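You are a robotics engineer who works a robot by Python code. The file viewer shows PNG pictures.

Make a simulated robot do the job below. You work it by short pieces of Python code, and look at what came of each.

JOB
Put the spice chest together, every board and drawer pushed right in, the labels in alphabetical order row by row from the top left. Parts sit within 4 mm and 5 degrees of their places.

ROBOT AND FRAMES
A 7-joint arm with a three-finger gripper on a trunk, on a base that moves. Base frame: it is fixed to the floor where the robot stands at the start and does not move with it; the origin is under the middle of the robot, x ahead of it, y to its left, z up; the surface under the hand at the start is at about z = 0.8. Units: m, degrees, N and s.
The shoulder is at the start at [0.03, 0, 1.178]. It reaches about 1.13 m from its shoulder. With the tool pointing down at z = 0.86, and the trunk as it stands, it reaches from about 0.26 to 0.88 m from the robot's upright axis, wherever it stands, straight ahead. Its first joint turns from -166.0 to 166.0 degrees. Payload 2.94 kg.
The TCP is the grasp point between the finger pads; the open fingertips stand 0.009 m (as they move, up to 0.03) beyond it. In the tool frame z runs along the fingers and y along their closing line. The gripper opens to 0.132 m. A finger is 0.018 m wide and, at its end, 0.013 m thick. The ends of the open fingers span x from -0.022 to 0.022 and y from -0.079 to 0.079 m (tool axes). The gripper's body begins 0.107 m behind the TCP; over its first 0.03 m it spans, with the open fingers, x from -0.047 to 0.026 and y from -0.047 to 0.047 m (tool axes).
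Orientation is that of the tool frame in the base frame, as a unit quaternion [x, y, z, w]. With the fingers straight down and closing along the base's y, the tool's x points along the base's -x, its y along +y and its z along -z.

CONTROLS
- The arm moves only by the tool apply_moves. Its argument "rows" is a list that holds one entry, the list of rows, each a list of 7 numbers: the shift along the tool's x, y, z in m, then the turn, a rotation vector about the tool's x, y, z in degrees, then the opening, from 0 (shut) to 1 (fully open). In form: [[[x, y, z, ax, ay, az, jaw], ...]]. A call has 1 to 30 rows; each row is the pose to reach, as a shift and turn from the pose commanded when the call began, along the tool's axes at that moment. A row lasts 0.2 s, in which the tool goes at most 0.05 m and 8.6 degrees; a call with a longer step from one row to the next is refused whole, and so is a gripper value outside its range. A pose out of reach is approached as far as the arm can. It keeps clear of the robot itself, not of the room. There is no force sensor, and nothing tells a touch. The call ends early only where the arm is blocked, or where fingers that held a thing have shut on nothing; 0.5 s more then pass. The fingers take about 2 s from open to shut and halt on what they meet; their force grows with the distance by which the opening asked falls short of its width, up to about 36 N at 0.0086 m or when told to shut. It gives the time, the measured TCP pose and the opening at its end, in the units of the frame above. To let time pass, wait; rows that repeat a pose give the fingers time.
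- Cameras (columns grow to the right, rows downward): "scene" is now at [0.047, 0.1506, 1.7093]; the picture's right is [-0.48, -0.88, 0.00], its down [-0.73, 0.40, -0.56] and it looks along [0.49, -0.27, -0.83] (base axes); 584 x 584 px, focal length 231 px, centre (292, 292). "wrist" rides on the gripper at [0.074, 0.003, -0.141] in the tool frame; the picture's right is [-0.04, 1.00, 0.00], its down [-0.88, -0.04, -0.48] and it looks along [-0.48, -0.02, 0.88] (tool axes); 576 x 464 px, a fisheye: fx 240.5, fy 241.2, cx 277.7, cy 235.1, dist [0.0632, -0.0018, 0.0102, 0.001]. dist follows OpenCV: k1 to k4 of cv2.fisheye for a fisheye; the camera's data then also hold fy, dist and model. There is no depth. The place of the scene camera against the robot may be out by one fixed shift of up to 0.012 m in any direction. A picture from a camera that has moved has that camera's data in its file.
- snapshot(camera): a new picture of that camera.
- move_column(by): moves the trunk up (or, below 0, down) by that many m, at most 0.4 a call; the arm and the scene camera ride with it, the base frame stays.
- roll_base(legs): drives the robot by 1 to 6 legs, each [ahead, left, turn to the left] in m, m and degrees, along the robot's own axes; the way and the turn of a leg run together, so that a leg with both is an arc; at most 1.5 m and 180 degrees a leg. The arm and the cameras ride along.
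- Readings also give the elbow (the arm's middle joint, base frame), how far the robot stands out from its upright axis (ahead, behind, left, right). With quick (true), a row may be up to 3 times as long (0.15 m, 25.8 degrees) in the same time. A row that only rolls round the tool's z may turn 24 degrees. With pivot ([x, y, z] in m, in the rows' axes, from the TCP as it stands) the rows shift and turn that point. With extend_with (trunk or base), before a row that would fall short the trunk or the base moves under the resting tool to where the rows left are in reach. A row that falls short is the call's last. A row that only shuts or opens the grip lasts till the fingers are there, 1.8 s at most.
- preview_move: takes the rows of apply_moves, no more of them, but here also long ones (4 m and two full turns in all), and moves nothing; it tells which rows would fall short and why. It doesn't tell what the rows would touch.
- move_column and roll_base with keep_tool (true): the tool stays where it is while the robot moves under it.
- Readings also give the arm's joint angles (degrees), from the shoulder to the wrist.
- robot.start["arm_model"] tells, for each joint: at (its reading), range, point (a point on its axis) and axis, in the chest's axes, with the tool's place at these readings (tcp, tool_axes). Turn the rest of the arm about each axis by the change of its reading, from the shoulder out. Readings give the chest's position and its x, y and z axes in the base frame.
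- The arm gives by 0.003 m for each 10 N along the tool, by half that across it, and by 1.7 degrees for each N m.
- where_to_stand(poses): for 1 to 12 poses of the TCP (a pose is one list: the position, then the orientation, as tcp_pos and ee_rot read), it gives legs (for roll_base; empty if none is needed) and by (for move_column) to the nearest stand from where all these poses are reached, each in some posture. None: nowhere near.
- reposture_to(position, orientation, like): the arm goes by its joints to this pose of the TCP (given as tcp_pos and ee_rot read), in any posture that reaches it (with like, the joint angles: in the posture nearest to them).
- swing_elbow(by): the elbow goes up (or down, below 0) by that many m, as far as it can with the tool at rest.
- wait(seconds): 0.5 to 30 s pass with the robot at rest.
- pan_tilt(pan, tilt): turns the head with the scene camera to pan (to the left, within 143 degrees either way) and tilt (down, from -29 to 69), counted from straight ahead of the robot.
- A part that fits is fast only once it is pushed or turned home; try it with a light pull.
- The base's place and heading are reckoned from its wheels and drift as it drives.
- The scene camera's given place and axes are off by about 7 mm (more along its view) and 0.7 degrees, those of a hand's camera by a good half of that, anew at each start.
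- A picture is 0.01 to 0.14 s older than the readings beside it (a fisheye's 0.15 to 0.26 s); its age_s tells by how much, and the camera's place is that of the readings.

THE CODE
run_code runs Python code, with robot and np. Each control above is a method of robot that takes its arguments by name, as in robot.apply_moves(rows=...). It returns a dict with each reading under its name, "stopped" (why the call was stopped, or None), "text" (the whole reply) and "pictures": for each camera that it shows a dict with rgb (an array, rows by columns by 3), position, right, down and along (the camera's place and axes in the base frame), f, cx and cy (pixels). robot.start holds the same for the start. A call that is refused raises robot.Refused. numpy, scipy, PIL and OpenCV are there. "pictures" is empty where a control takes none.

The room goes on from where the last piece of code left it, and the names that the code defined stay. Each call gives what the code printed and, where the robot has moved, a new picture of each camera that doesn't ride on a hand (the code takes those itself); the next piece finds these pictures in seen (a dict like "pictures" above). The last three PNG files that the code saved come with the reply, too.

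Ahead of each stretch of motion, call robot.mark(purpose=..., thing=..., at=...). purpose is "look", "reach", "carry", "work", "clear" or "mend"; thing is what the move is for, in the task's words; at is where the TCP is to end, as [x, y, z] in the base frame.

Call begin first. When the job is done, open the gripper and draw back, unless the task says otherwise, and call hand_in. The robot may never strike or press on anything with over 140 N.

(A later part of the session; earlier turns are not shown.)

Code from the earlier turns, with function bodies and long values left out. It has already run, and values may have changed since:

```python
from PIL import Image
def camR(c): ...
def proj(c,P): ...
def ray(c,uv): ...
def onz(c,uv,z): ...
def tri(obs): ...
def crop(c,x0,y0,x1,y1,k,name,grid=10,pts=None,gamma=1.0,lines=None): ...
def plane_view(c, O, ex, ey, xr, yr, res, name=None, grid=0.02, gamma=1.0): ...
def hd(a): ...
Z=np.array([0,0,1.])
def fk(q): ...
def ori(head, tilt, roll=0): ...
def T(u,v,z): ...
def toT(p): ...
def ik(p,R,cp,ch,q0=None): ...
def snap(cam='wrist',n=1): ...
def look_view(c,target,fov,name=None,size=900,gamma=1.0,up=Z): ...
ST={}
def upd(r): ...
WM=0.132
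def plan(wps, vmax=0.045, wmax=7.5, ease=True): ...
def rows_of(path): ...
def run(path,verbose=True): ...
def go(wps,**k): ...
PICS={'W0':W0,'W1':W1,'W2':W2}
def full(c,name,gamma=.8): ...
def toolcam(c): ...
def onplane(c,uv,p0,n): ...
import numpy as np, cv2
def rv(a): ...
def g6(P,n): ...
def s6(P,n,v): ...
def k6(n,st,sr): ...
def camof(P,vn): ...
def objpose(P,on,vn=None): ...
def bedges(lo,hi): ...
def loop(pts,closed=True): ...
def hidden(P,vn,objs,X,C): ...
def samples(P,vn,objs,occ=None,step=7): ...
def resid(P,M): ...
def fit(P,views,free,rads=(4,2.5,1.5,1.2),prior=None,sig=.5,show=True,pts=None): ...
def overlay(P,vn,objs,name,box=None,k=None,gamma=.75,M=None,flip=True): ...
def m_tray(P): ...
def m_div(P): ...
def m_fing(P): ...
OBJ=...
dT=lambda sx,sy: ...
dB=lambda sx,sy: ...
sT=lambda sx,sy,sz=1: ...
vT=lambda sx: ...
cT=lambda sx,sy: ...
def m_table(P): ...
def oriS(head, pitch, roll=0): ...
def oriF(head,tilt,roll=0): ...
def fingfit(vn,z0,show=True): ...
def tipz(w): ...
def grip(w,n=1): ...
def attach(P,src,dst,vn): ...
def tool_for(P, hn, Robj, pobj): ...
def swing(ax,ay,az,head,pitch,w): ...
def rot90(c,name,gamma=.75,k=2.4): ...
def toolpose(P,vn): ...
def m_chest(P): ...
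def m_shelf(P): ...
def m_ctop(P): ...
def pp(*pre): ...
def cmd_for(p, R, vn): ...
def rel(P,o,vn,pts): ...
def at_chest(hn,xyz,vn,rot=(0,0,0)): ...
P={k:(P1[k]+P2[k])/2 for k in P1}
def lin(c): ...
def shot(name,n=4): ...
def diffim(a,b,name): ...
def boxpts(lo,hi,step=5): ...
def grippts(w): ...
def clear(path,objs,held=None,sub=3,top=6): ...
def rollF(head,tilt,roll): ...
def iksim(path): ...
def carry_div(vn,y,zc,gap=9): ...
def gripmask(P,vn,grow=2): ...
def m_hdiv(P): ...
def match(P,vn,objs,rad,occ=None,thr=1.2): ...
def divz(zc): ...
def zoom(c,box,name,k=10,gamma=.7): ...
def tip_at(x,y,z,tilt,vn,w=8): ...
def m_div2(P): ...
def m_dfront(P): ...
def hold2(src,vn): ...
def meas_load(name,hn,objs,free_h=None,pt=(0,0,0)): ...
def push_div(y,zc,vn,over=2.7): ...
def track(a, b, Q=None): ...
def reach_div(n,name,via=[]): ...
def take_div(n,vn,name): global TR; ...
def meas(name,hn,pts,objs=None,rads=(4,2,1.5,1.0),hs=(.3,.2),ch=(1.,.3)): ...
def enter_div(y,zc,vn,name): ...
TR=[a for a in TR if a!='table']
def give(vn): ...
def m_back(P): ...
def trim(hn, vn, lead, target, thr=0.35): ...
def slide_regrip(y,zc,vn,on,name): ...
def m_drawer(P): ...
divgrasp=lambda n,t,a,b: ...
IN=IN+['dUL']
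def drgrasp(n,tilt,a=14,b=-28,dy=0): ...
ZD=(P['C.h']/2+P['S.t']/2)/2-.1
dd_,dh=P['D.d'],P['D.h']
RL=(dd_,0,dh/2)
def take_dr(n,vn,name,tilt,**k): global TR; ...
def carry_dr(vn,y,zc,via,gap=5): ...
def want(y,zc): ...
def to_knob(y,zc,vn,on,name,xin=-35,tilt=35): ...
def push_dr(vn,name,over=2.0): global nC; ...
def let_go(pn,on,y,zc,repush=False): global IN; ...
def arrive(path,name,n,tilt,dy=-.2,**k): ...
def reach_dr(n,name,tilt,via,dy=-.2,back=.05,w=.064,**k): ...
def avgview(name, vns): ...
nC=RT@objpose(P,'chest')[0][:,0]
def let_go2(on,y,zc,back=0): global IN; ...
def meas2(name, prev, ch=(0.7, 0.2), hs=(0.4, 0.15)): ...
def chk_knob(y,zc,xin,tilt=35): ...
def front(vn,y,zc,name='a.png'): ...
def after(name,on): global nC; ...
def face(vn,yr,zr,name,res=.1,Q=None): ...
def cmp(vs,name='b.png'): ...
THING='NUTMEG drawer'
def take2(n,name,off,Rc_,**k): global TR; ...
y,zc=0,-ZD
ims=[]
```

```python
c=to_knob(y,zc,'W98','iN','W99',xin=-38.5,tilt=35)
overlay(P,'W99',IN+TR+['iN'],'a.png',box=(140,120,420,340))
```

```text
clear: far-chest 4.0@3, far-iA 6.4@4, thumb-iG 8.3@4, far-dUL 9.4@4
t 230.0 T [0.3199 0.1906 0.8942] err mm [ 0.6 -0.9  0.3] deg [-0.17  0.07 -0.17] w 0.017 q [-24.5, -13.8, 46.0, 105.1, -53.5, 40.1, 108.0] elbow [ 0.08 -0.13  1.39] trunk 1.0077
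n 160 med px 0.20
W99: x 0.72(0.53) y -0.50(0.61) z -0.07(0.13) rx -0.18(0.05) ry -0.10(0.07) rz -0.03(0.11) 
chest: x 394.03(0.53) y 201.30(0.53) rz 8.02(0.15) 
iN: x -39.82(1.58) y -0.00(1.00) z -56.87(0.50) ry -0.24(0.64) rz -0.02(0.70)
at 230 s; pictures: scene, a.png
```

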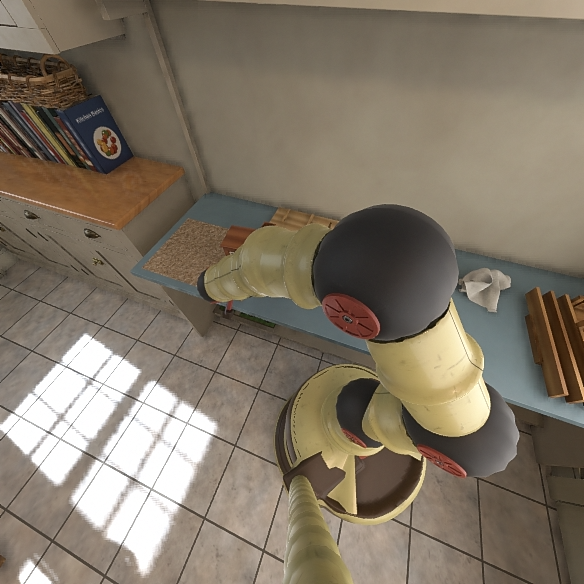

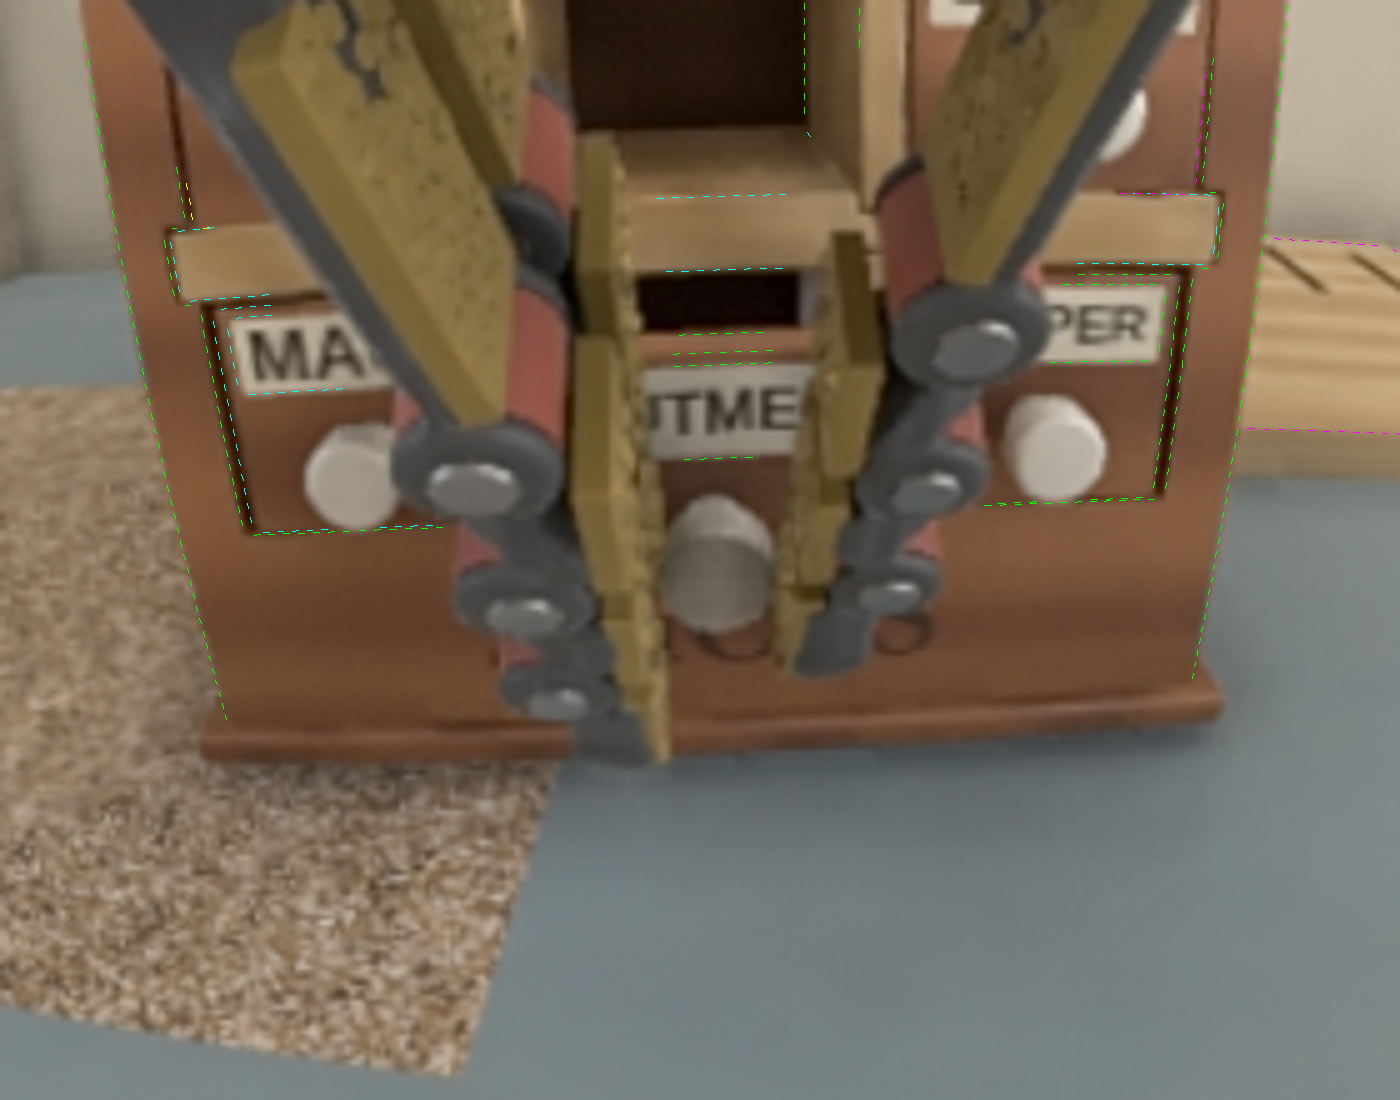

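```python
robot.mark(purpose='work',thing=THING,at=list(ST['cp']+nC*.041))
pn=push_dr('W99','W100',over=2.4)
front('W100',y,zc); cmp(['W77','W78','W85','W92','W100'])
```

```text
clear: far-dLL 8.7@4, far-ishelf 15.4@4, thumb-dLR 16.2@4, far-iM 16.9@4
t 231.5 T [0.3583 0.1966 0.895 ] err mm [-4.  -1.   1.2] deg [-0.16  0.33 -0.02] w 0.017 q [-19.3, -11.1, 45.2, 102.6, -53.6, 37.6, 103.5] elbow [ 0.1  -0.12  1.39] trunk 1.0076
n 253 med px 0.26
W100: x 0.82(0.79) y 0.28(0.63) z 0.02(0.06) rx -0.16(0.03) ry -0.12(0.06) rz -0.04(0.13) 
chest: x 394.51(0.80) y 201.20(0.58) rz 8.11(0.16) 
hk: x 34.57(0.84) z -35.12(0.32) 
W100 part [[ -0.67   0.37 -37.16]] arm give [-2.91 -0.76  1.  ]
at 232 s; pictures: scene, a.png, b.png
```

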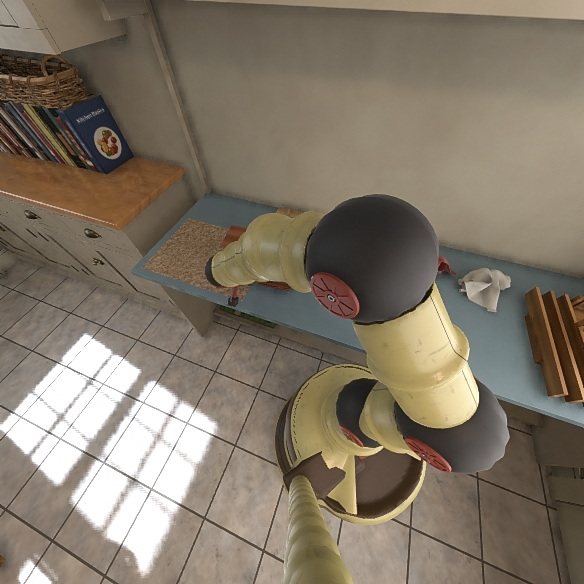

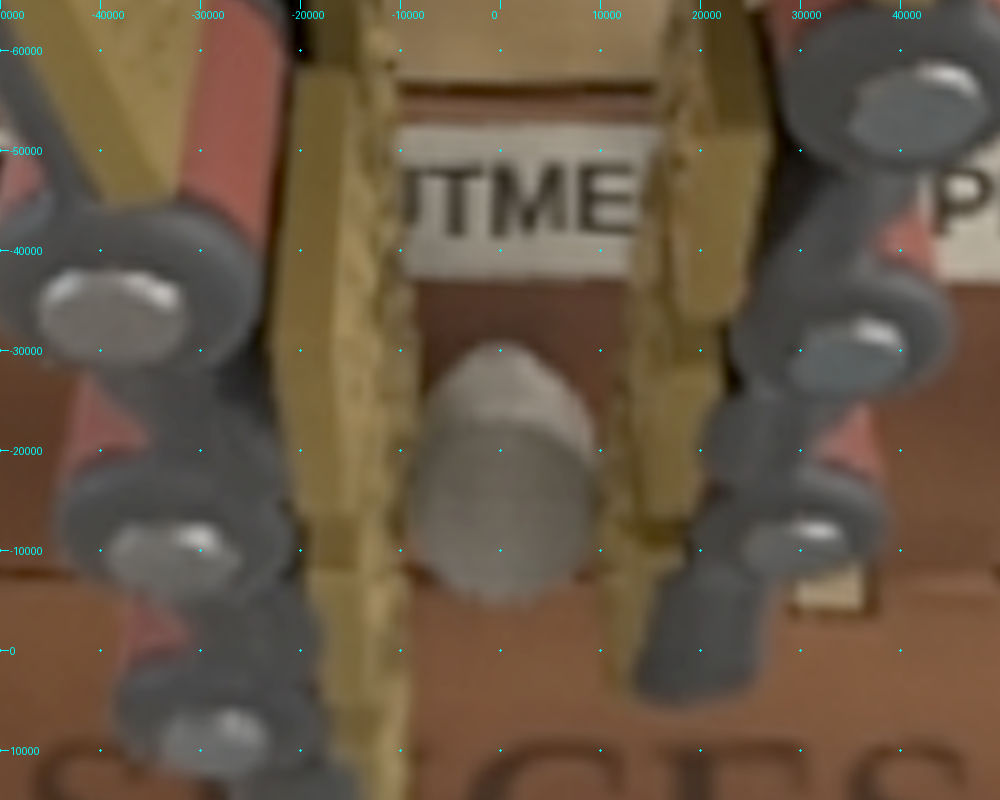

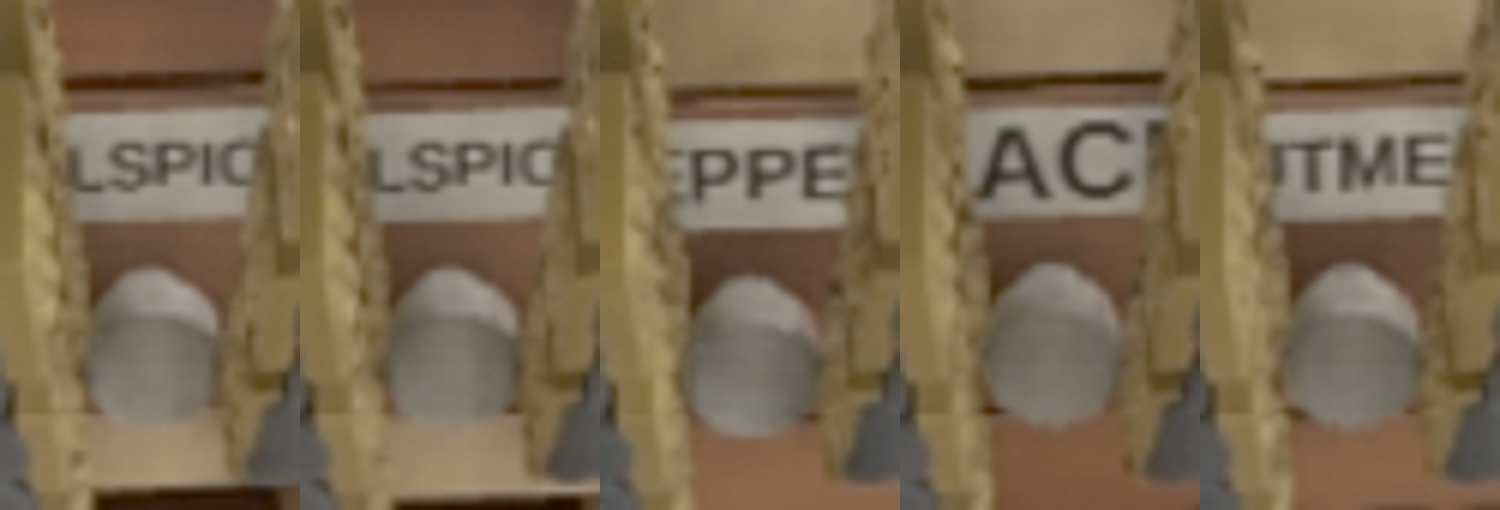

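```python
let_go2('iN',y,zc,back=2.8)
c=after('W101','iN'); front('W101',y,zc)
THING='CLOVES drawer'
K=dict(a=8,b=-22)
sv=dict(ST); pg,Rg=drgrasp('cloves',2,**K); ST['cp'],ST['cR'],ST['jaw']=pg-Rg[:,2]*.05,Rg,.064/WM; clear(plan([(pg,Rg,None)],vmax=.02),['chest'],top=2); ST.update(sv)
pg,Rg=cmd_for(*drgrasp('cloves',2,dy=0,**K),'W95')
robot.mark(purpose='reach',thing=THING,at=list(pg))
pre=[(ST['cp']-nC*x,ST['cR'],ST['jaw']) for x in (.018,.042)]; sv=dict(ST); ST['cp']=pre[-1][0]
path=pre+plan([(T(.322,.2,1.0),oriF(7,24),.04),(T(.385,.222,1.052),oriF(4,13),.05),(T(.525,.265,1.05),oriF(1,4),.062),(T(.588,toT(pg)[1],.99),Rg,.067),(pg-Rg[:,2]*.034,Rg,.067)])
clear(path[2:],IN+TR); ST.update(sv); print(len(path),robot.preview_move(rows=[rows_of(path+[(pg,Rg,.5)])])['text']); print(np.array([toT(p[0]) for p in path]).round(3))
```

```text
t 233.0 T [0.3591 0.1955 0.8954] err mm [-0.5 -1.7  1.6] deg [-0.04 -0.01 -0.13] w 0.0268 q [-19.6, -11.5, 45.6, 102.7, -54.5, 37.7, 104.4] elbow [ 0.09 -0.12  1.39] trunk 1.0082
n 242 med px 0.27
W101: x 0.94(0.64) y -0.08(0.65) z -0.23(0.06) rx -0.21(0.03) ry -0.14(0.06) rz 0.12(0.12) 
chest: x 393.75(0.65) y 200.78(0.62) rz 8.31(0.16) 
iN: x 0.25(0.34) 
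clear: cam-chest 13.6@3, near-table 43.0@3
clear: thumb-cloves 10.7@12, near-cloves 14.3@12, far-cloves 14.5@12, far-chest 19.9@3, far-iN 22.8@0, thumb-chest 24.4@4
15 every row is in reach
[[0.342 0.195 0.894]
 [0.318 0.191 0.894]
 [0.318 0.192 0.916]
 [0.319 0.194 0.959]
 [0.322 0.2   1.003]
 [0.348 0.21  1.036]
 [0.386 0.222 1.052]
 [0.428 0.236 1.052]
 [0.469 0.249 1.051]
 [0.511 0.261 1.05 ]
 [0.552 0.272 1.039]
 [0.581 0.278 1.008]
 [0.59  0.28  0.966]
 [0.593 0.28  0.922]
 [0.593 0.279 0.905]]
at 233 s; pictures: scene, a.png
```

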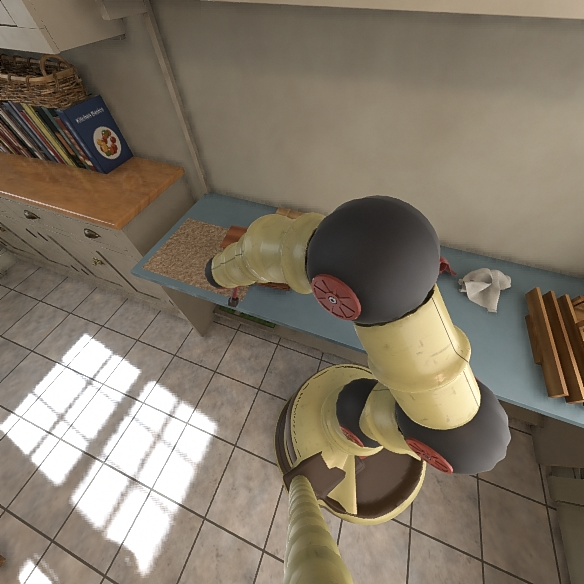

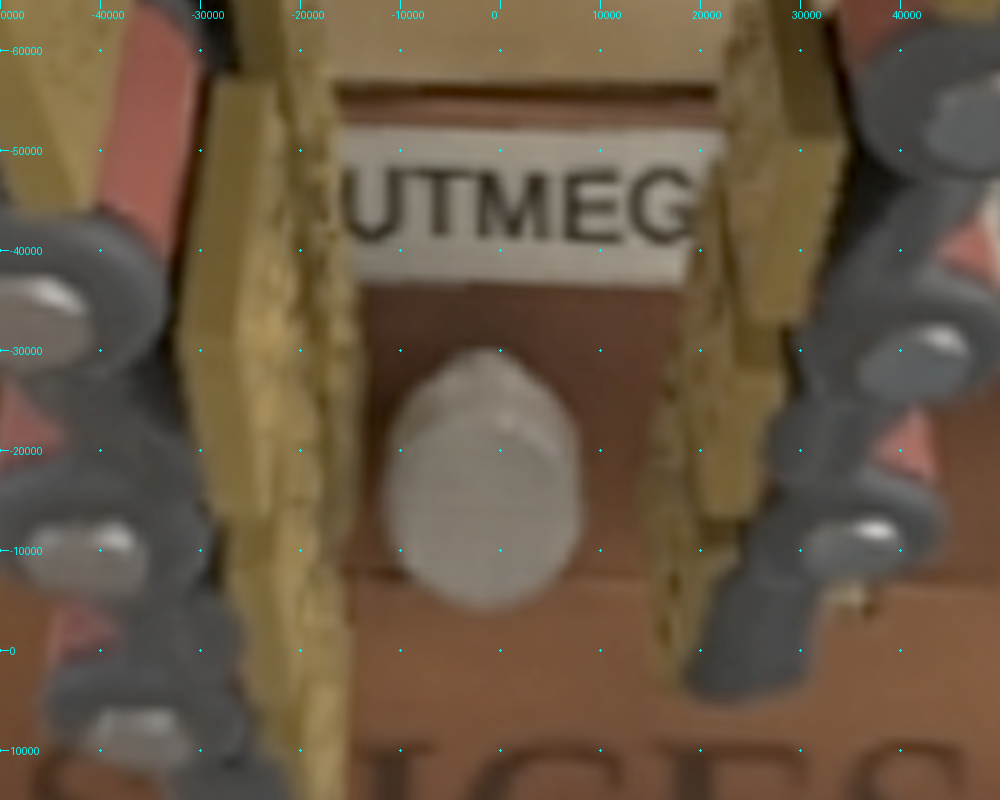

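```python
P['iN.y']=1.0
run(path); c=shot('W102'); s6(P,'W102',np.array([1.6,-2.2,.5,-.2,.2,0]))
fit(P,{'W102':TR},k6('W102',1.5,.15),rads=(3,1.5,1.0)); print((toolpose(P,'W102')[1]-toT(c['cp'])*1000).round(2))
overlay(P,'W102',TR,'a.png',box=(200,130,400,300))
```

```text
t 236.9 T [0.5924 0.2803 0.9045] err mm [-0.4  0.9 -0. ] deg [-0.15 -0.13  0.02] w 0.0668 q [5.7, 33.6, 19.5, 59.2, -1.5, 65.6, 44.0] elbow [ 0.29 -0.    1.3 ] trunk 1.0073
n 191 med px 0.16
W102: x 1.99(0.12) y -1.67(0.10) z -0.60(0.27) rx -0.25(0.04) ry 0.18(0.07) rz -0.02(0.04) 
[ 1.96 -1.35 -0.69]
at 237 s; pictures: scene, a.png
```

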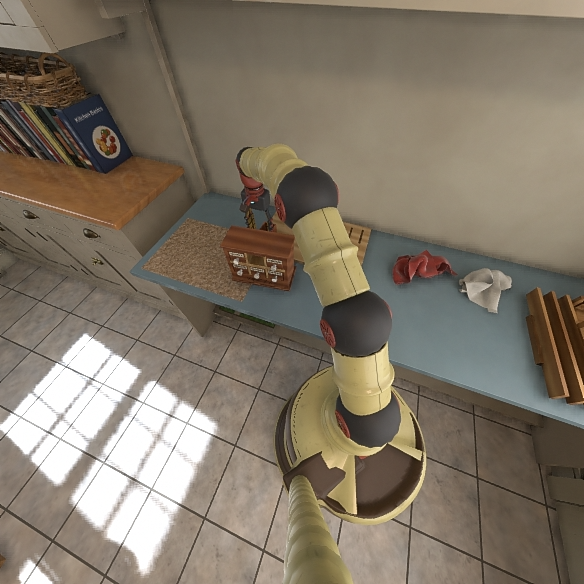

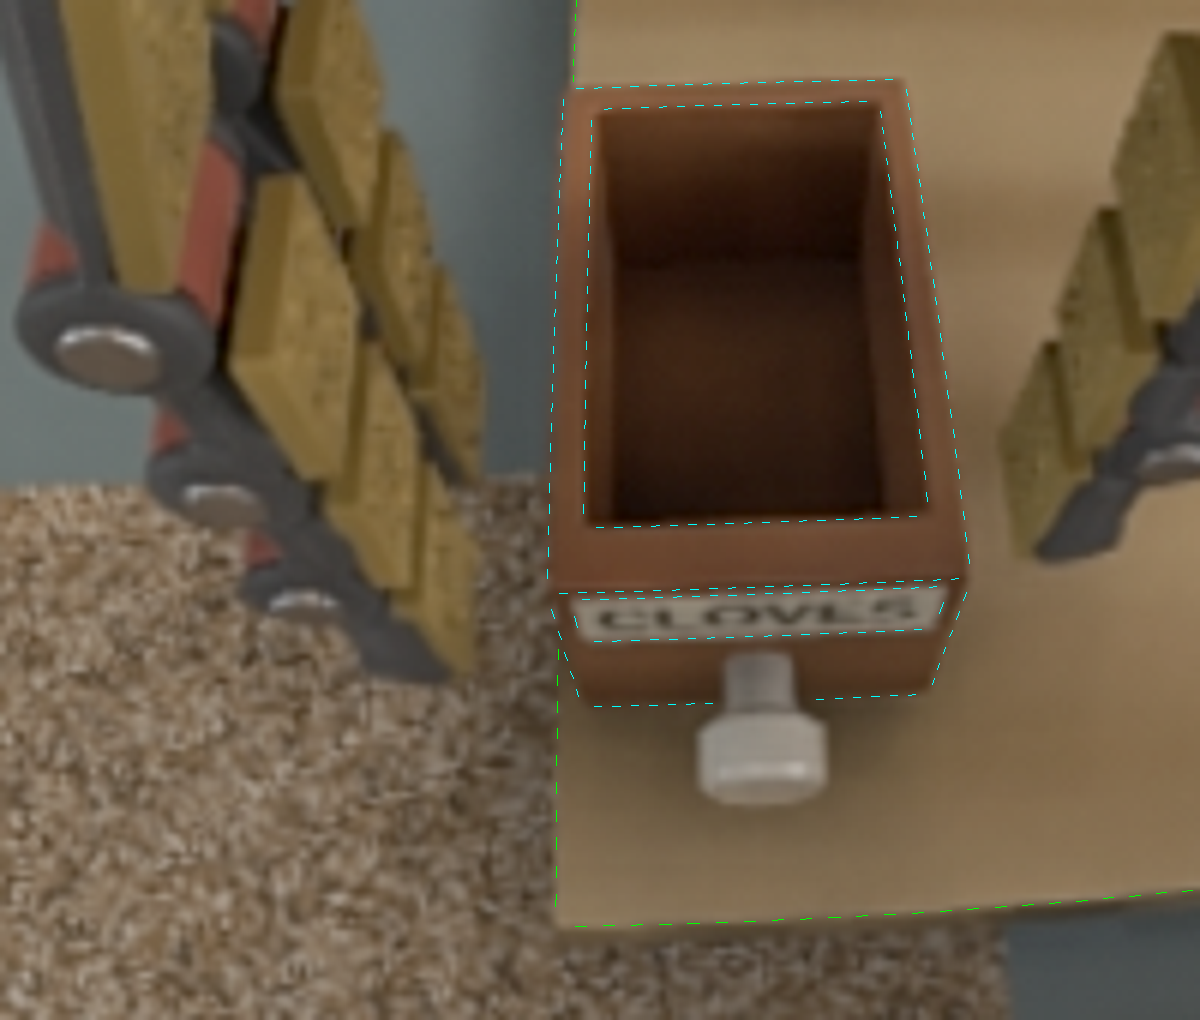

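```python
pg,Rg=cmd_for(*drgrasp('cloves',2,dy=0,**K),'W102'); j=ST['jaw']
path=[(pg-Rg[:,2]*z,Rg,j) for z in (.024,.01,0)]; clear(path,TR+['chest'])
run(path+[(pg,Rg,.044/WM)]); c=shot('W103'); TR=['tray']; s6(P,'W103',g6(P,'W102'))
fit(P,{'W103':TR},k6('W103',1.2,.12),rads=(4,2,1.2))
attach(P,'cloves','hr','W103'); print(g6(P,'hr').round(2)); P['hr.y']=0; fit(P,{'W103':['hr']},k6('hr',1.5,.6),rads=(2.5,1.5,1.2)); OBJ['hr']['boost']=2
overlay(P,'W103',TR+['hr'],'a.png',box=(180,150,400,330))
y,zc=0,ZD
avgview('AM2',['W97','W98'])
path=carry_dr('AM2',y,zc,lambda s,m,Re:[(T(s[0],s[1]-.002,.93),None,None),(T(.575,.265,1.022),None,None),(T(.51,.245,1.08),oriF(2,2),None),(T(.32,.192,1.08),oriF(6,2),None),(T(.274,m[1],1.03),Re,None)],gap=5)
clear(path[1:-2],IN+TR,'hr',top=6); print(np.array([toT(p[0]) for p in path]).round(3)); print(robot.preview_move(rows=[rows_of(path)])['text'])
```

```text
clear: thumb-cloves 4.0@2, far-cloves 6.9@1, near-cloves 6.9@1, cam-chest 12.0@2, thumb-tray 26.4@2, near-tray 26.6@2
t 239.0 T [0.5931 0.2784 0.8735] err mm [-0.5  0.9  0.5] deg [-0.13 -0.05  0.03] w 0.0564 q [5.8, 34.5, 20.9, 60.0, -1.5, 62.6, 43.9] elbow [ 0.3  -0.    1.29] trunk 1.0073
n 85 med px 0.12
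W103: x 1.01(0.16) y -1.46(0.28) z 0.55(0.68) rx -0.15(0.09) ry 0.06(0.09) rz 0.03(0.04) 
[ -5.91  -0.1  -56.94   0.     0.     0.  ]
n 92 med px 0.18
hr: x -5.54(0.33) y 0.03(0.28) z -56.68(0.42) rx 0.23(0.41) ry -0.27(0.20) rz -0.07(0.22) 
clear: held-tray 9.2@0, held-chest 18.8@11, cam-chest 19.5@0, held-table 26.9@0, held-iG 31.9@13, held-iA 32.1@13
[[0.594 0.277 0.881]
 [0.594 0.277 0.903]
 [0.593 0.274 0.946]
 [0.586 0.27  0.988]
 [0.572 0.264 1.028]
 [0.546 0.255 1.062]
 [0.51  0.245 1.08 ]
 [0.468 0.232 1.08 ]
 [0.427 0.22  1.08 ]
 [0.385 0.208 1.08 ]
 [0.344 0.197 1.08 ]
 [0.303 0.189 1.073]
 [0.276 0.184 1.04 ]
 [0.276 0.184 0.998]
 [0.28  0.184 0.981]
 [0.294 0.187 0.981]
 [0.308 0.189 0.98 ]]
every row is in reach
at 239 s; pictures: scene, a.png
```

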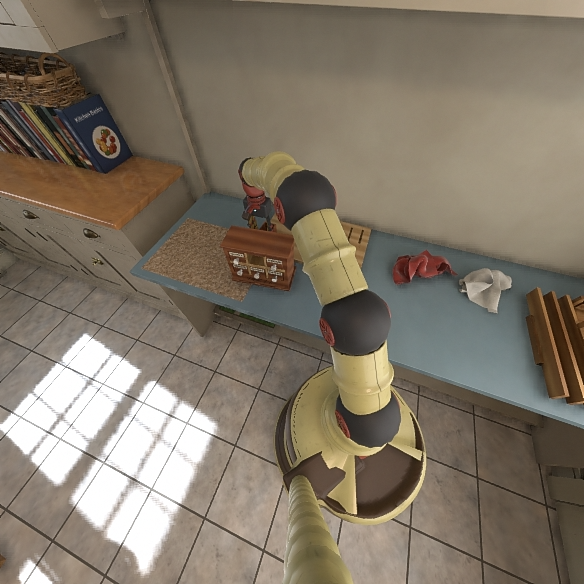

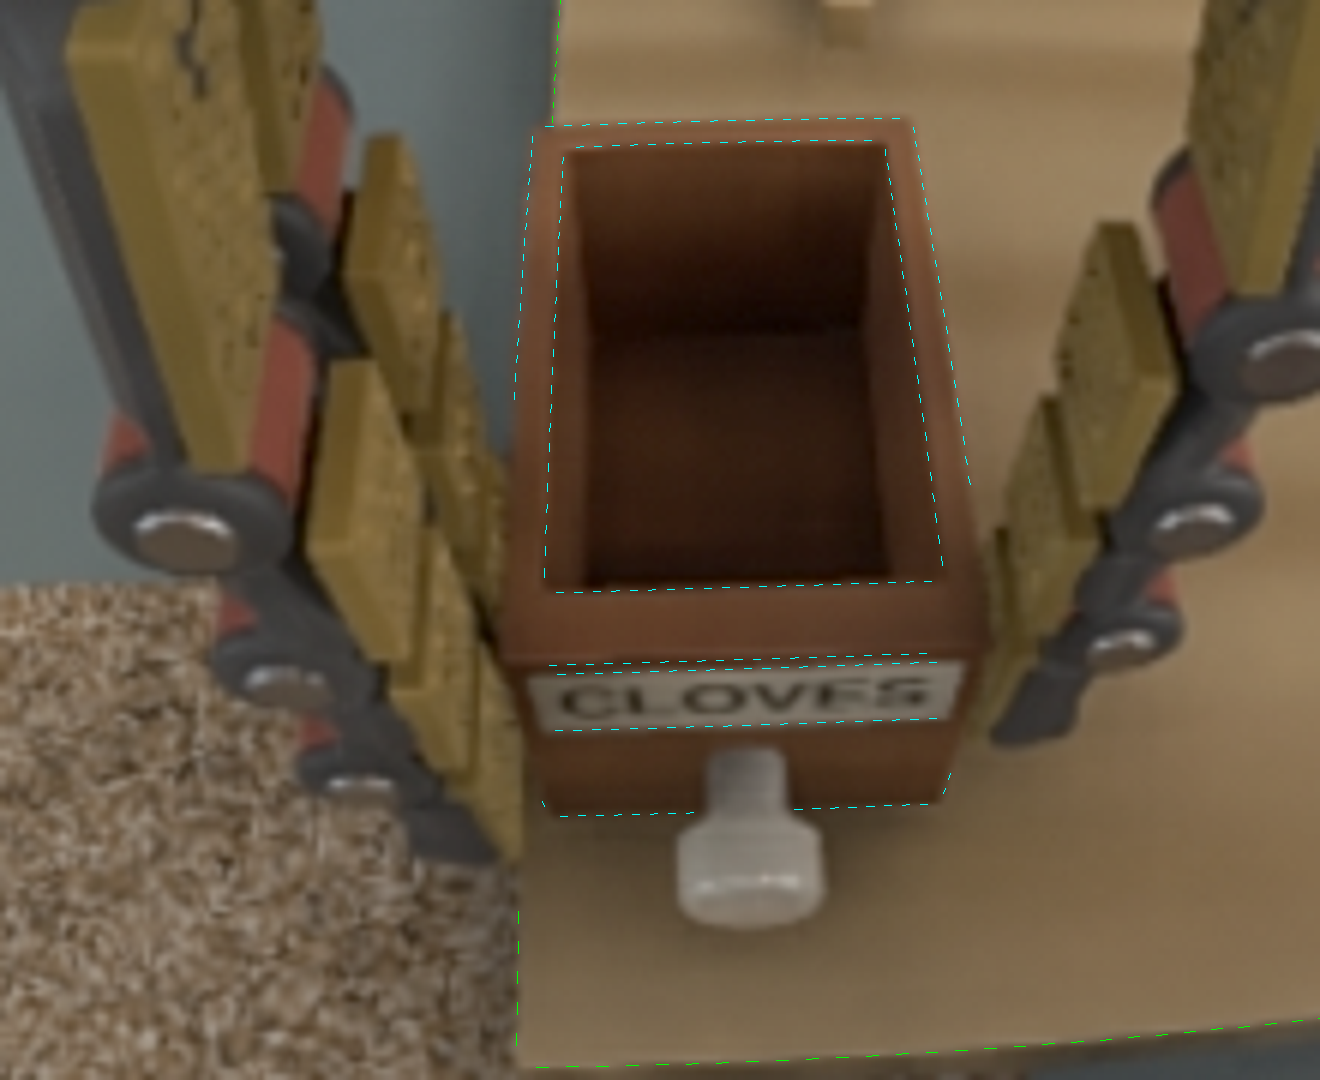

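```python
path=[(p+Z*.003*(toT(p)[2]>1.07),R,j) for p,R,j in path]
run(path); c=meas2('W104','W103',ch=(.7,.2)); want(y,zc)
overlay(P,'W104',IN+TR+['hr'],'a.png',box=(100,140,460,400)); overlay(P,'W104',IN+TR+['hr'],'b.png',box=(220,260,340,350))
```

```text
t 243.5 T [0.3076 0.1892 0.9809] err mm [ 0.1 -0.   0.6] deg [-0.01 -0.07 -0.21] w 0.0564 q [-9.7, -5.9, 28.2, 97.7, -1.1, 58.6, 51.8] elbow [ 0.1  -0.14  1.42] trunk 1.0077
n 228 med px 0.30
W104: x -0.42(0.32) y -0.26(0.18) z 0.01(0.31) rx -0.19(0.10) ry -0.19(0.12) rz 0.10(0.08) 
hr: x -5.47(0.11) y -0.01(0.10) z -56.77(0.15) rx 0.26(0.12) ry -0.34(0.07) rz -0.03(0.08) 
chest: rz 8.20(0.10) 
[[ -5.84  28.33   7.85]
 [ -5.78 -27.69   7.55]
 [ -5.82  28.07  55.46]
 [ -5.75 -27.94  55.16]
 [-93.92   0.22   7.74]] [0.31 0.03 0.07]
cell y 29 -29 z 6.764156919606133 56.66415691960613
at 244 s; pictures: scene, a.png, b.png
```

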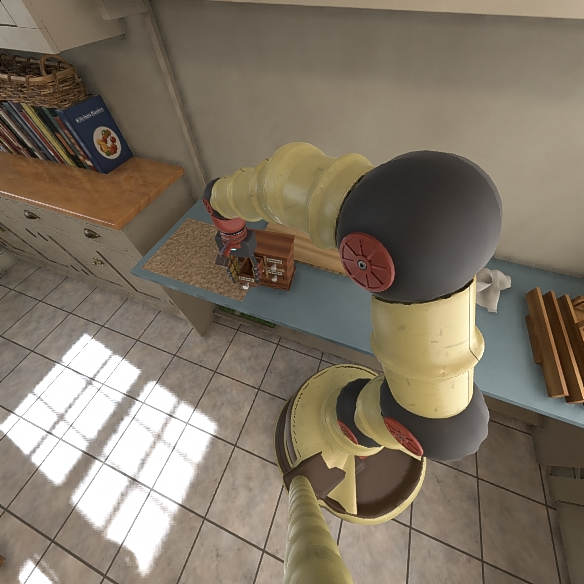

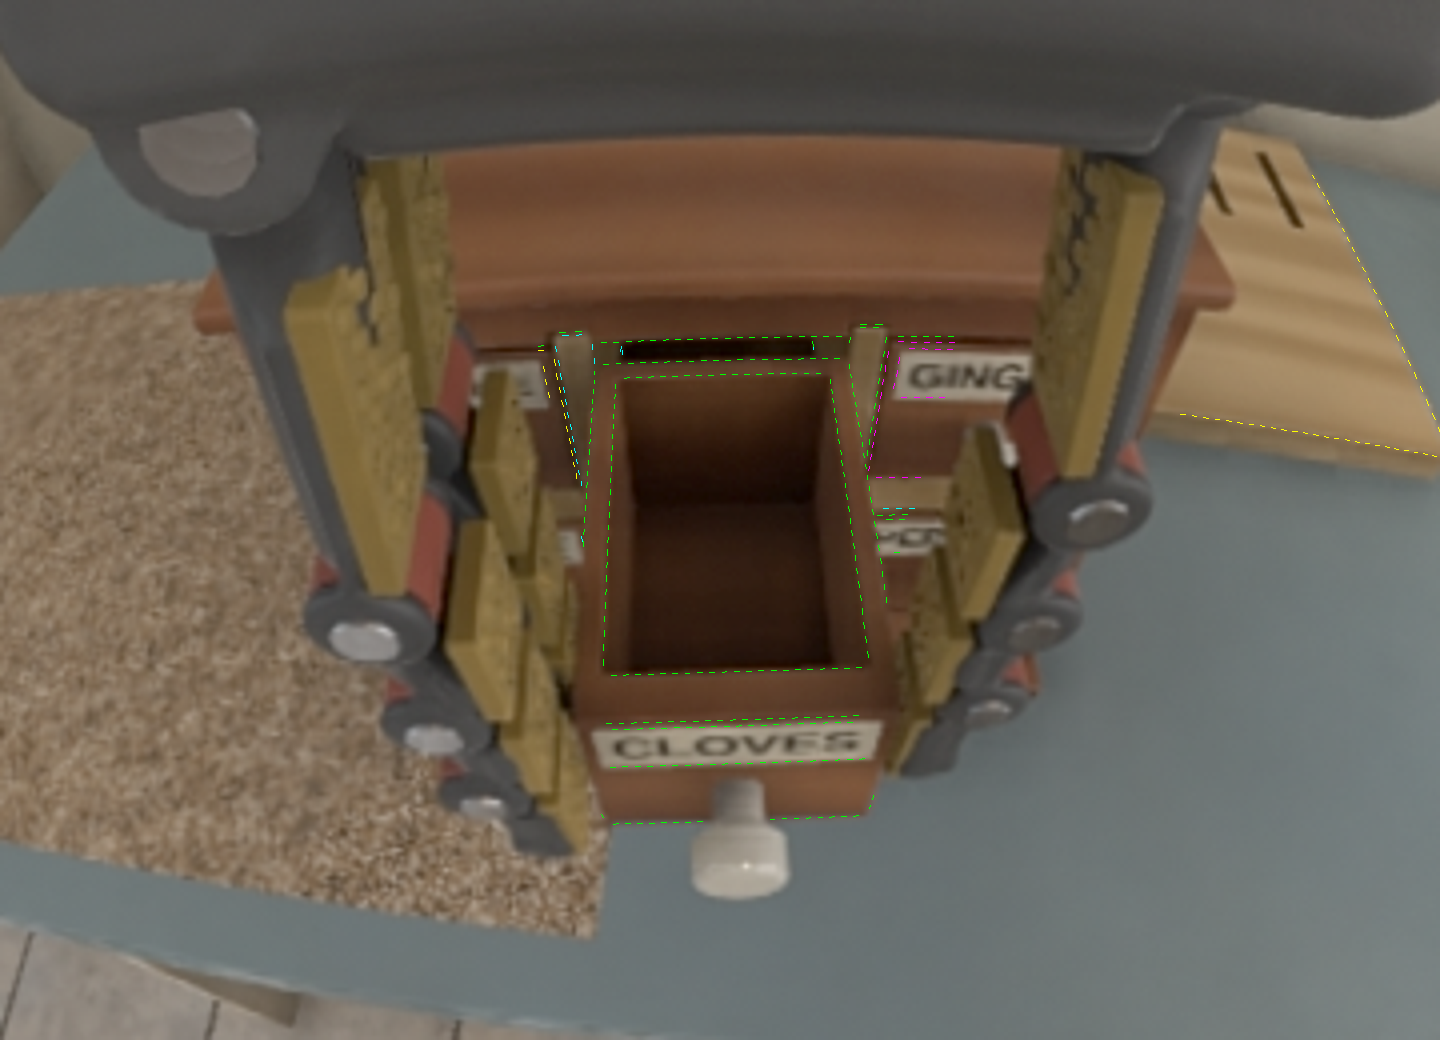

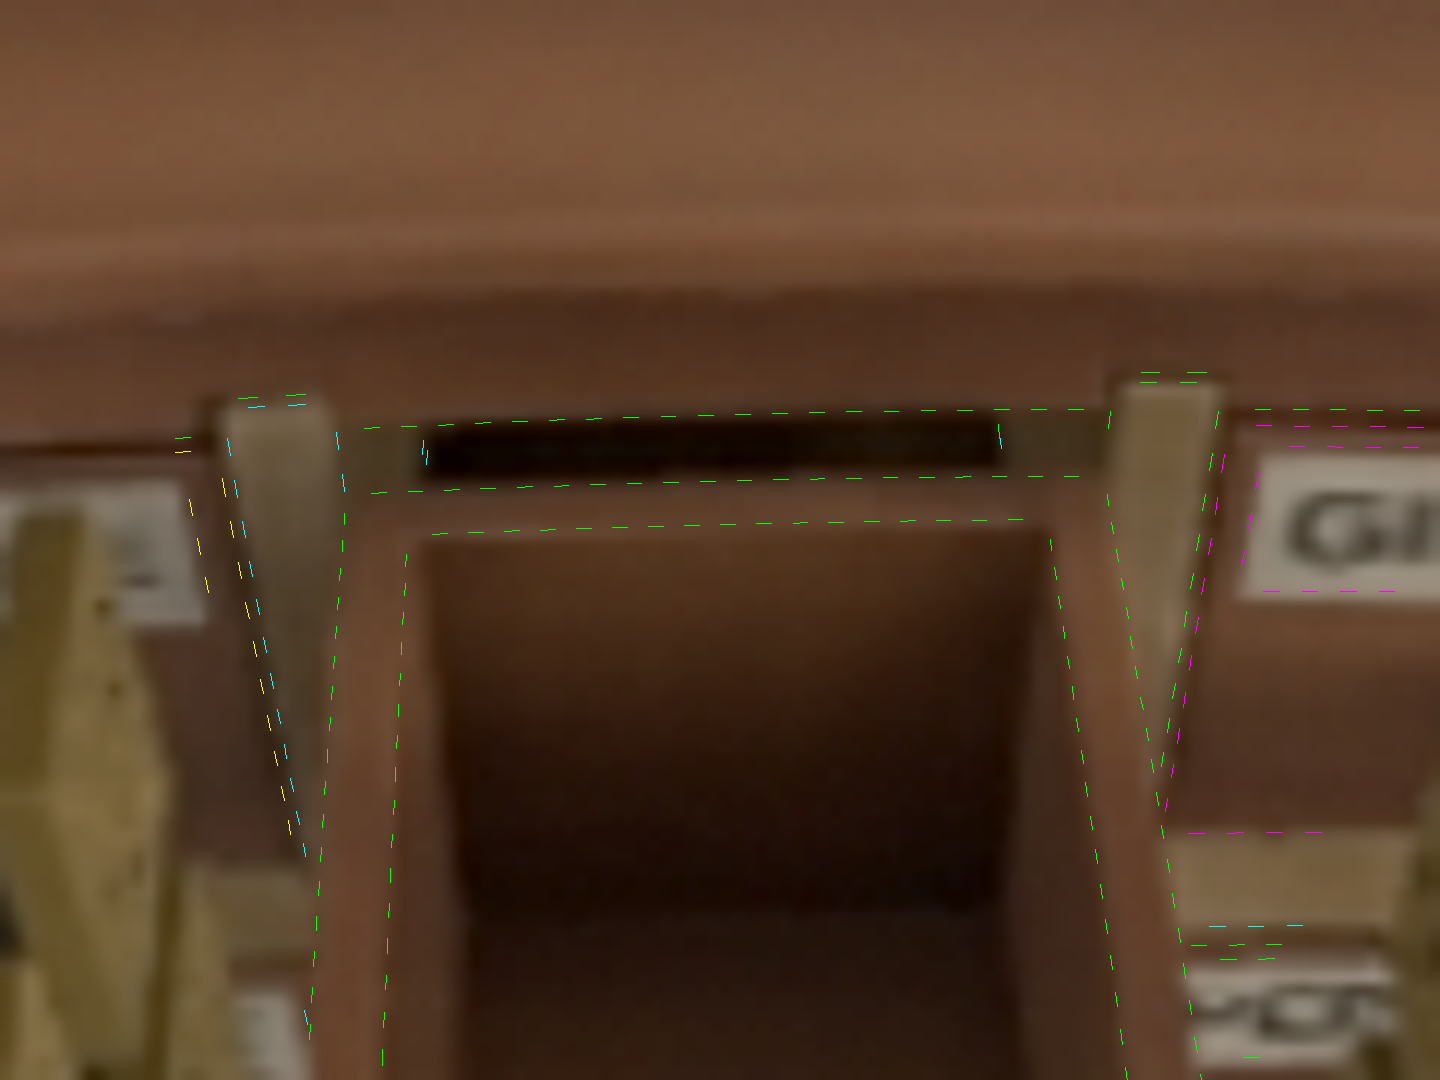

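```python
robot.mark(purpose='work',thing=THING,at=list(at_chest('hr',(-37,y,zc-dh/2),None)[0]))
run([trim('hr','W104',RL,(x,y,zc),thr=.42)+(ST['jaw'],) for x in (-2,1,4)])
c=meas2('W105','W104',ch=(.3,.1),hs=(.1,.05)); want(y,zc)
overlay(P,'W105',IN+TR+['hr'],'a.png',box=(220,260,340,350)); chk_knob(y,zc,-37.5)
```

```text
t 245.0 T [0.3158 0.1898 0.9809] err mm [-1.5 -0.6  0.4] deg [-0.01 -0.07 -0.21] w 0.0564 q [-9.0, -5.1, 28.1, 96.9, -1.1, 58.8, 51.0] elbow [ 0.11 -0.14  1.42] trunk 1.0077
n 210 med px 0.23
W105: x 0.38(0.27) y -0.22(0.18) z 0.39(0.30) rx -0.14(0.09) ry -0.20(0.10) rz 0.02(0.07) 
hr: x -5.46(0.05) y -0.06(0.05) z -56.78(0.08) rx 0.27(0.05) ry -0.35(0.04) rz -0.04(0.04) 
chest: rz 8.16(0.09) 
[[  4.84  28.04   8.68]
 [  4.87 -27.98   8.36]
 [  4.82  27.76  56.29]
 [  4.85 -28.25  55.97]
 [-83.25  -0.01   8.49]] [ 0.33 -0.02  0.03]
cell y 29 -29 z 6.764156919606133 56.66415691960613
clear: far-chest 5.9@0, far-iA 10.0@1, far-dUL 10.1@1, thumb-iG 14.2@1
clear: far-iA 12.7@0, thumb-iG 16.3@0, far-dUL 19.2@0, far-chest 22.1@0
clear: far-dUL 3.5@1, far-iA 12.2@1, thumb-dUR 13.2@1, far-chest 16.0@1, thumb-iG 17.2@1
at 245 s; pictures: scene, a.png
```

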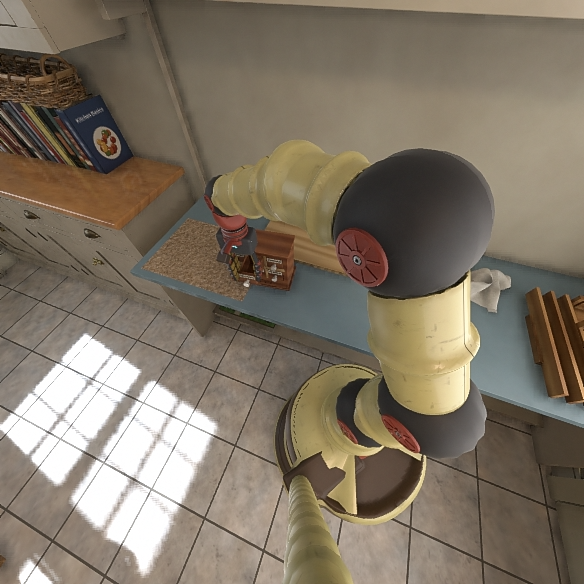

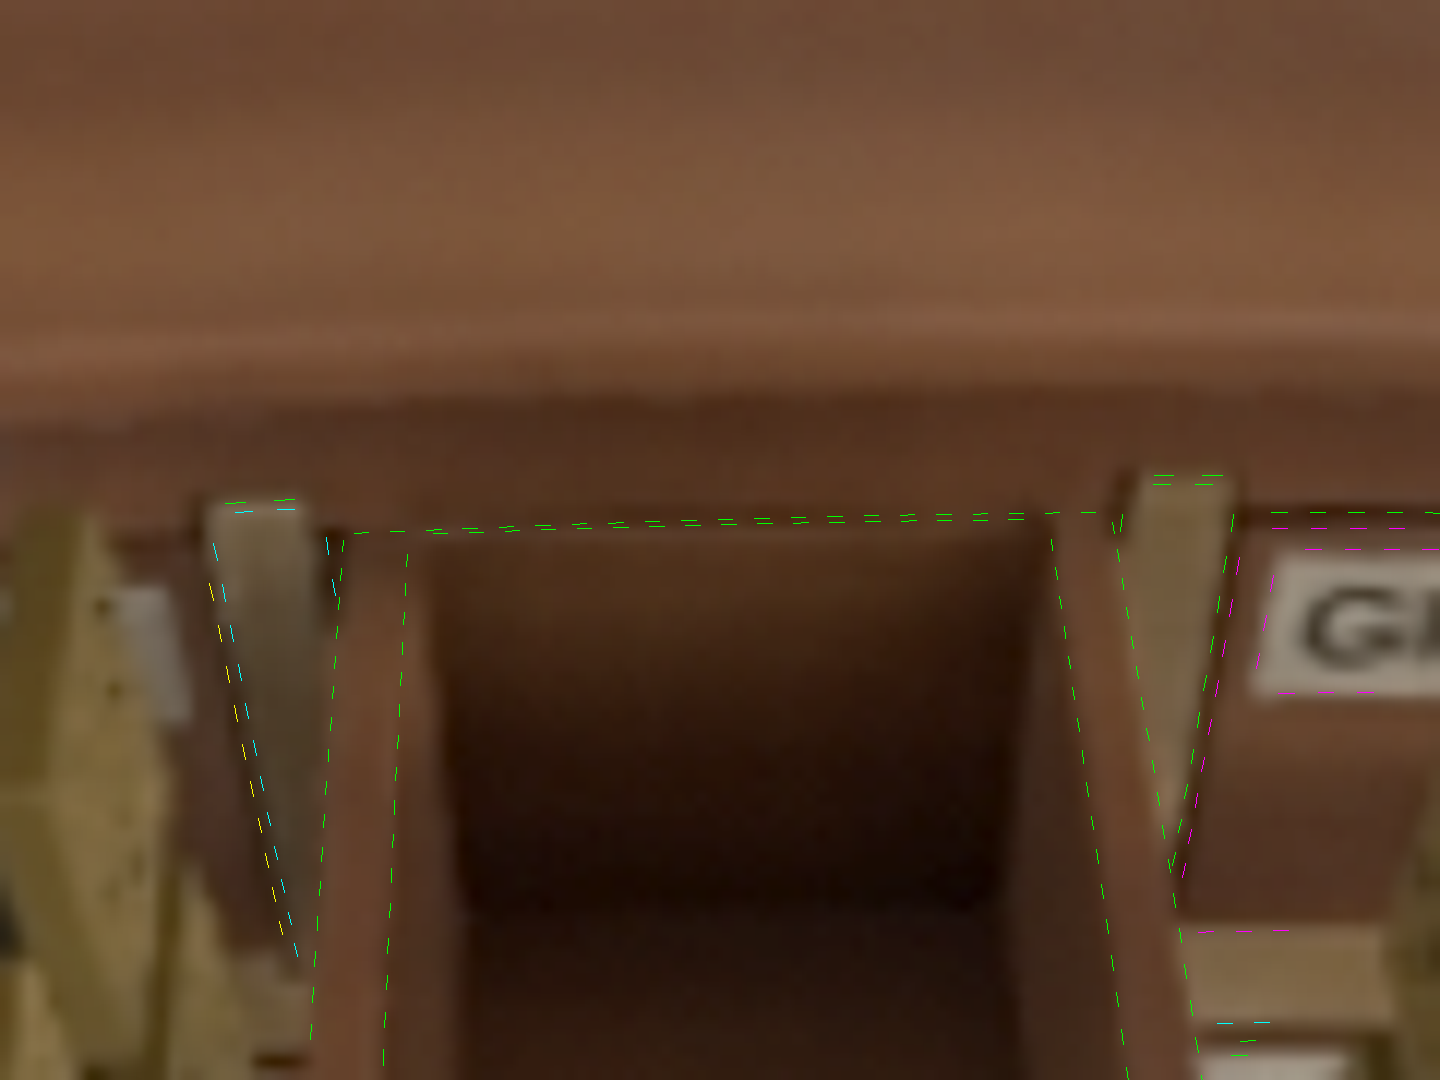

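```python
avgview('AM3',['W104','W105'])
c=to_knob(y,zc,'AM3','iC','W106',xin=-37,tilt=35)
overlay(P,'W106',IN+TR+['iC'],'a.png',box=(140,120,420,340))
```

```text
clear: far-chest 5.2@4, far-iA 9.5@5, far-dUL 9.5@5, thumb-iG 14.3@6
t 249.5 T [0.3206 0.1901 0.9584] err mm [-0.6 -0.9  1.4] deg [-0.3  -0.02  0.07] w 0.0169 q [-24.4, -15.9, 39.6, 105.9, -47.2, 45.1, 98.4] elbow [ 0.07 -0.16  1.41] trunk 1.0079
n 215 med px 0.26
W106: x 0.77(0.53) y -0.27(0.60) z 0.68(0.12) rx -0.27(0.05) ry -0.10(0.07) rz 0.06(0.10) 
chest: x 394.17(0.51) y 200.92(0.51) rz 8.11(0.13) 
iC: x -36.61(1.53) y 0.00(1.00) z 6.74(0.50) ry -0.25(0.67) rz 0.04(0.70)
at 250 s; pictures: scene, a.png
```

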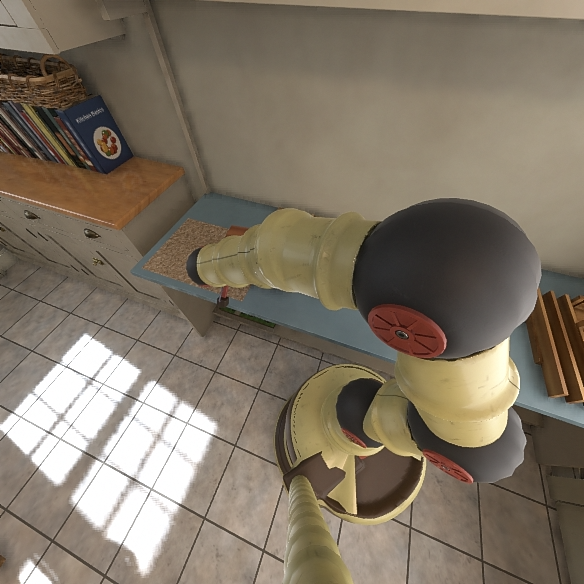

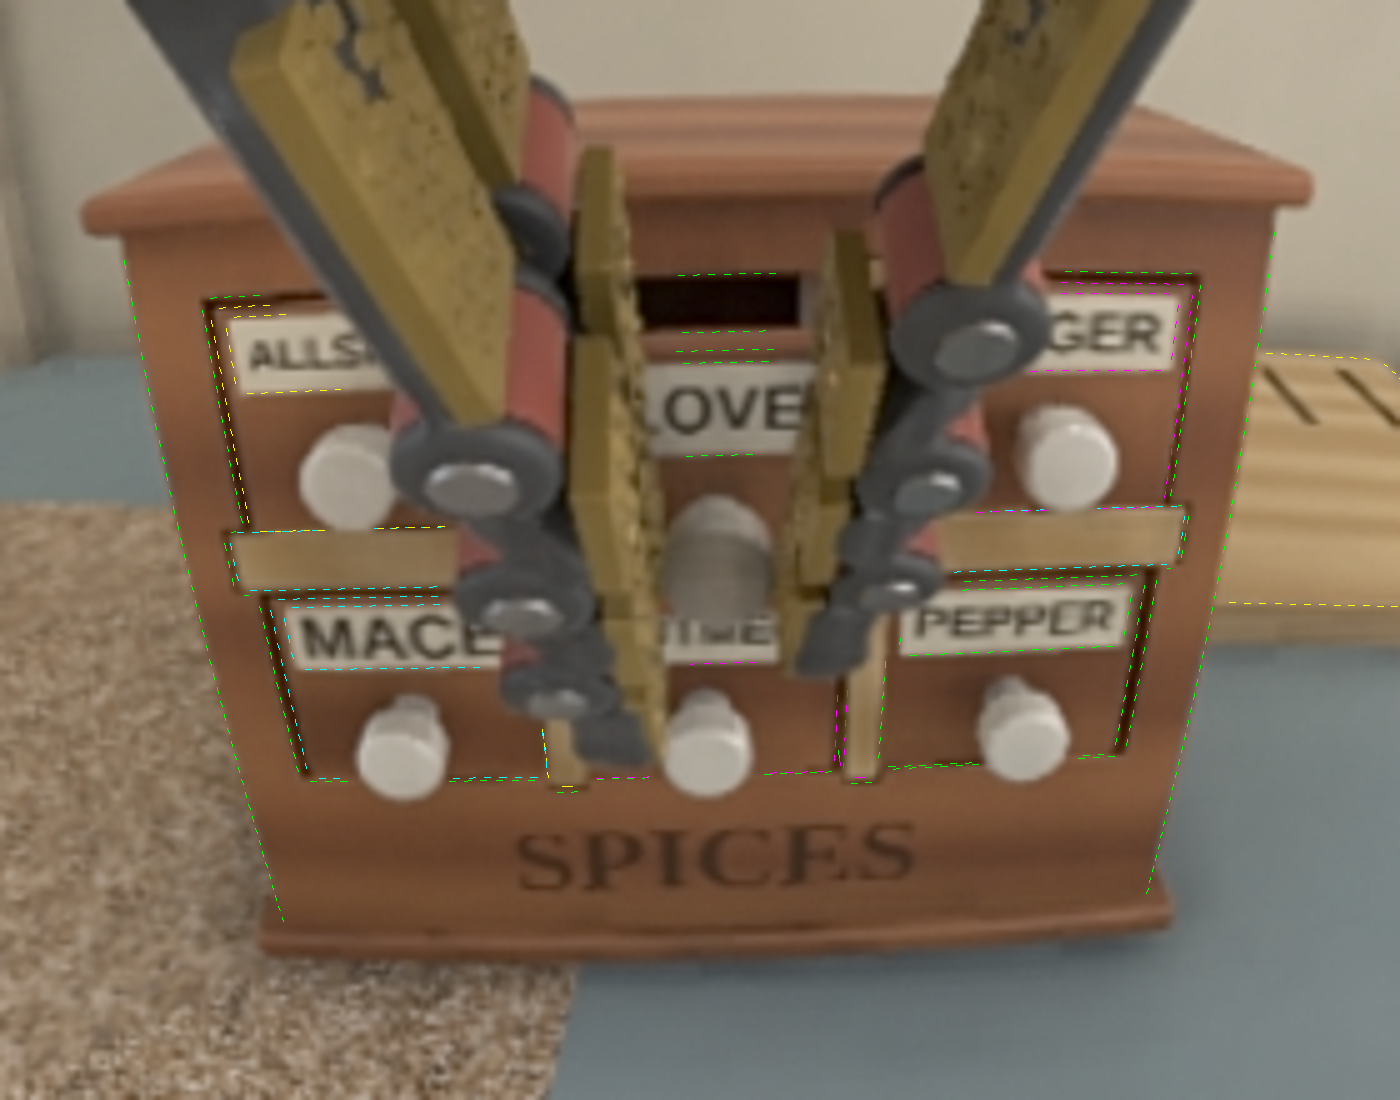

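```python
robot.mark(purpose='work',thing=THING,at=list(ST['cp']+nC*.038))
pn=push_dr('W106','W107',over=2.7)
front('W107',y,zc); cmp(['W69','W77','W78','W100','W107'])
```

```text
clear: far-dUL 9.4@4, far-chest 16.2@4, thumb-dUR 17.1@4, far-iA 18.3@4
t 251.0 T [0.3589 0.1962 0.958 ] err mm [-2.5 -0.5  1.1] deg [-0.19  0.12 -0.01] w 0.0169 q [-19.5, -13.3, 39.1, 103.4, -47.0, 42.6, 94.2] elbow [ 0.08 -0.15  1.41] trunk 1.0097
n 323 med px 0.32
W107: x 0.53(0.77) y -0.83(0.62) z 0.01(0.06) rx -0.17(0.04) ry -0.09(0.06) rz 0.01(0.12) 
chest: x 394.87(0.75) y 201.00(0.57) rz 8.11(0.14) 
hk: x 36.43(0.84) z -35.31(0.34) 
W107 part [[ 1.04  0.13 25.61]] arm give [-1.67 -0.46  0.8 ]
at 251 s; pictures: scene, a.png, b.png
```

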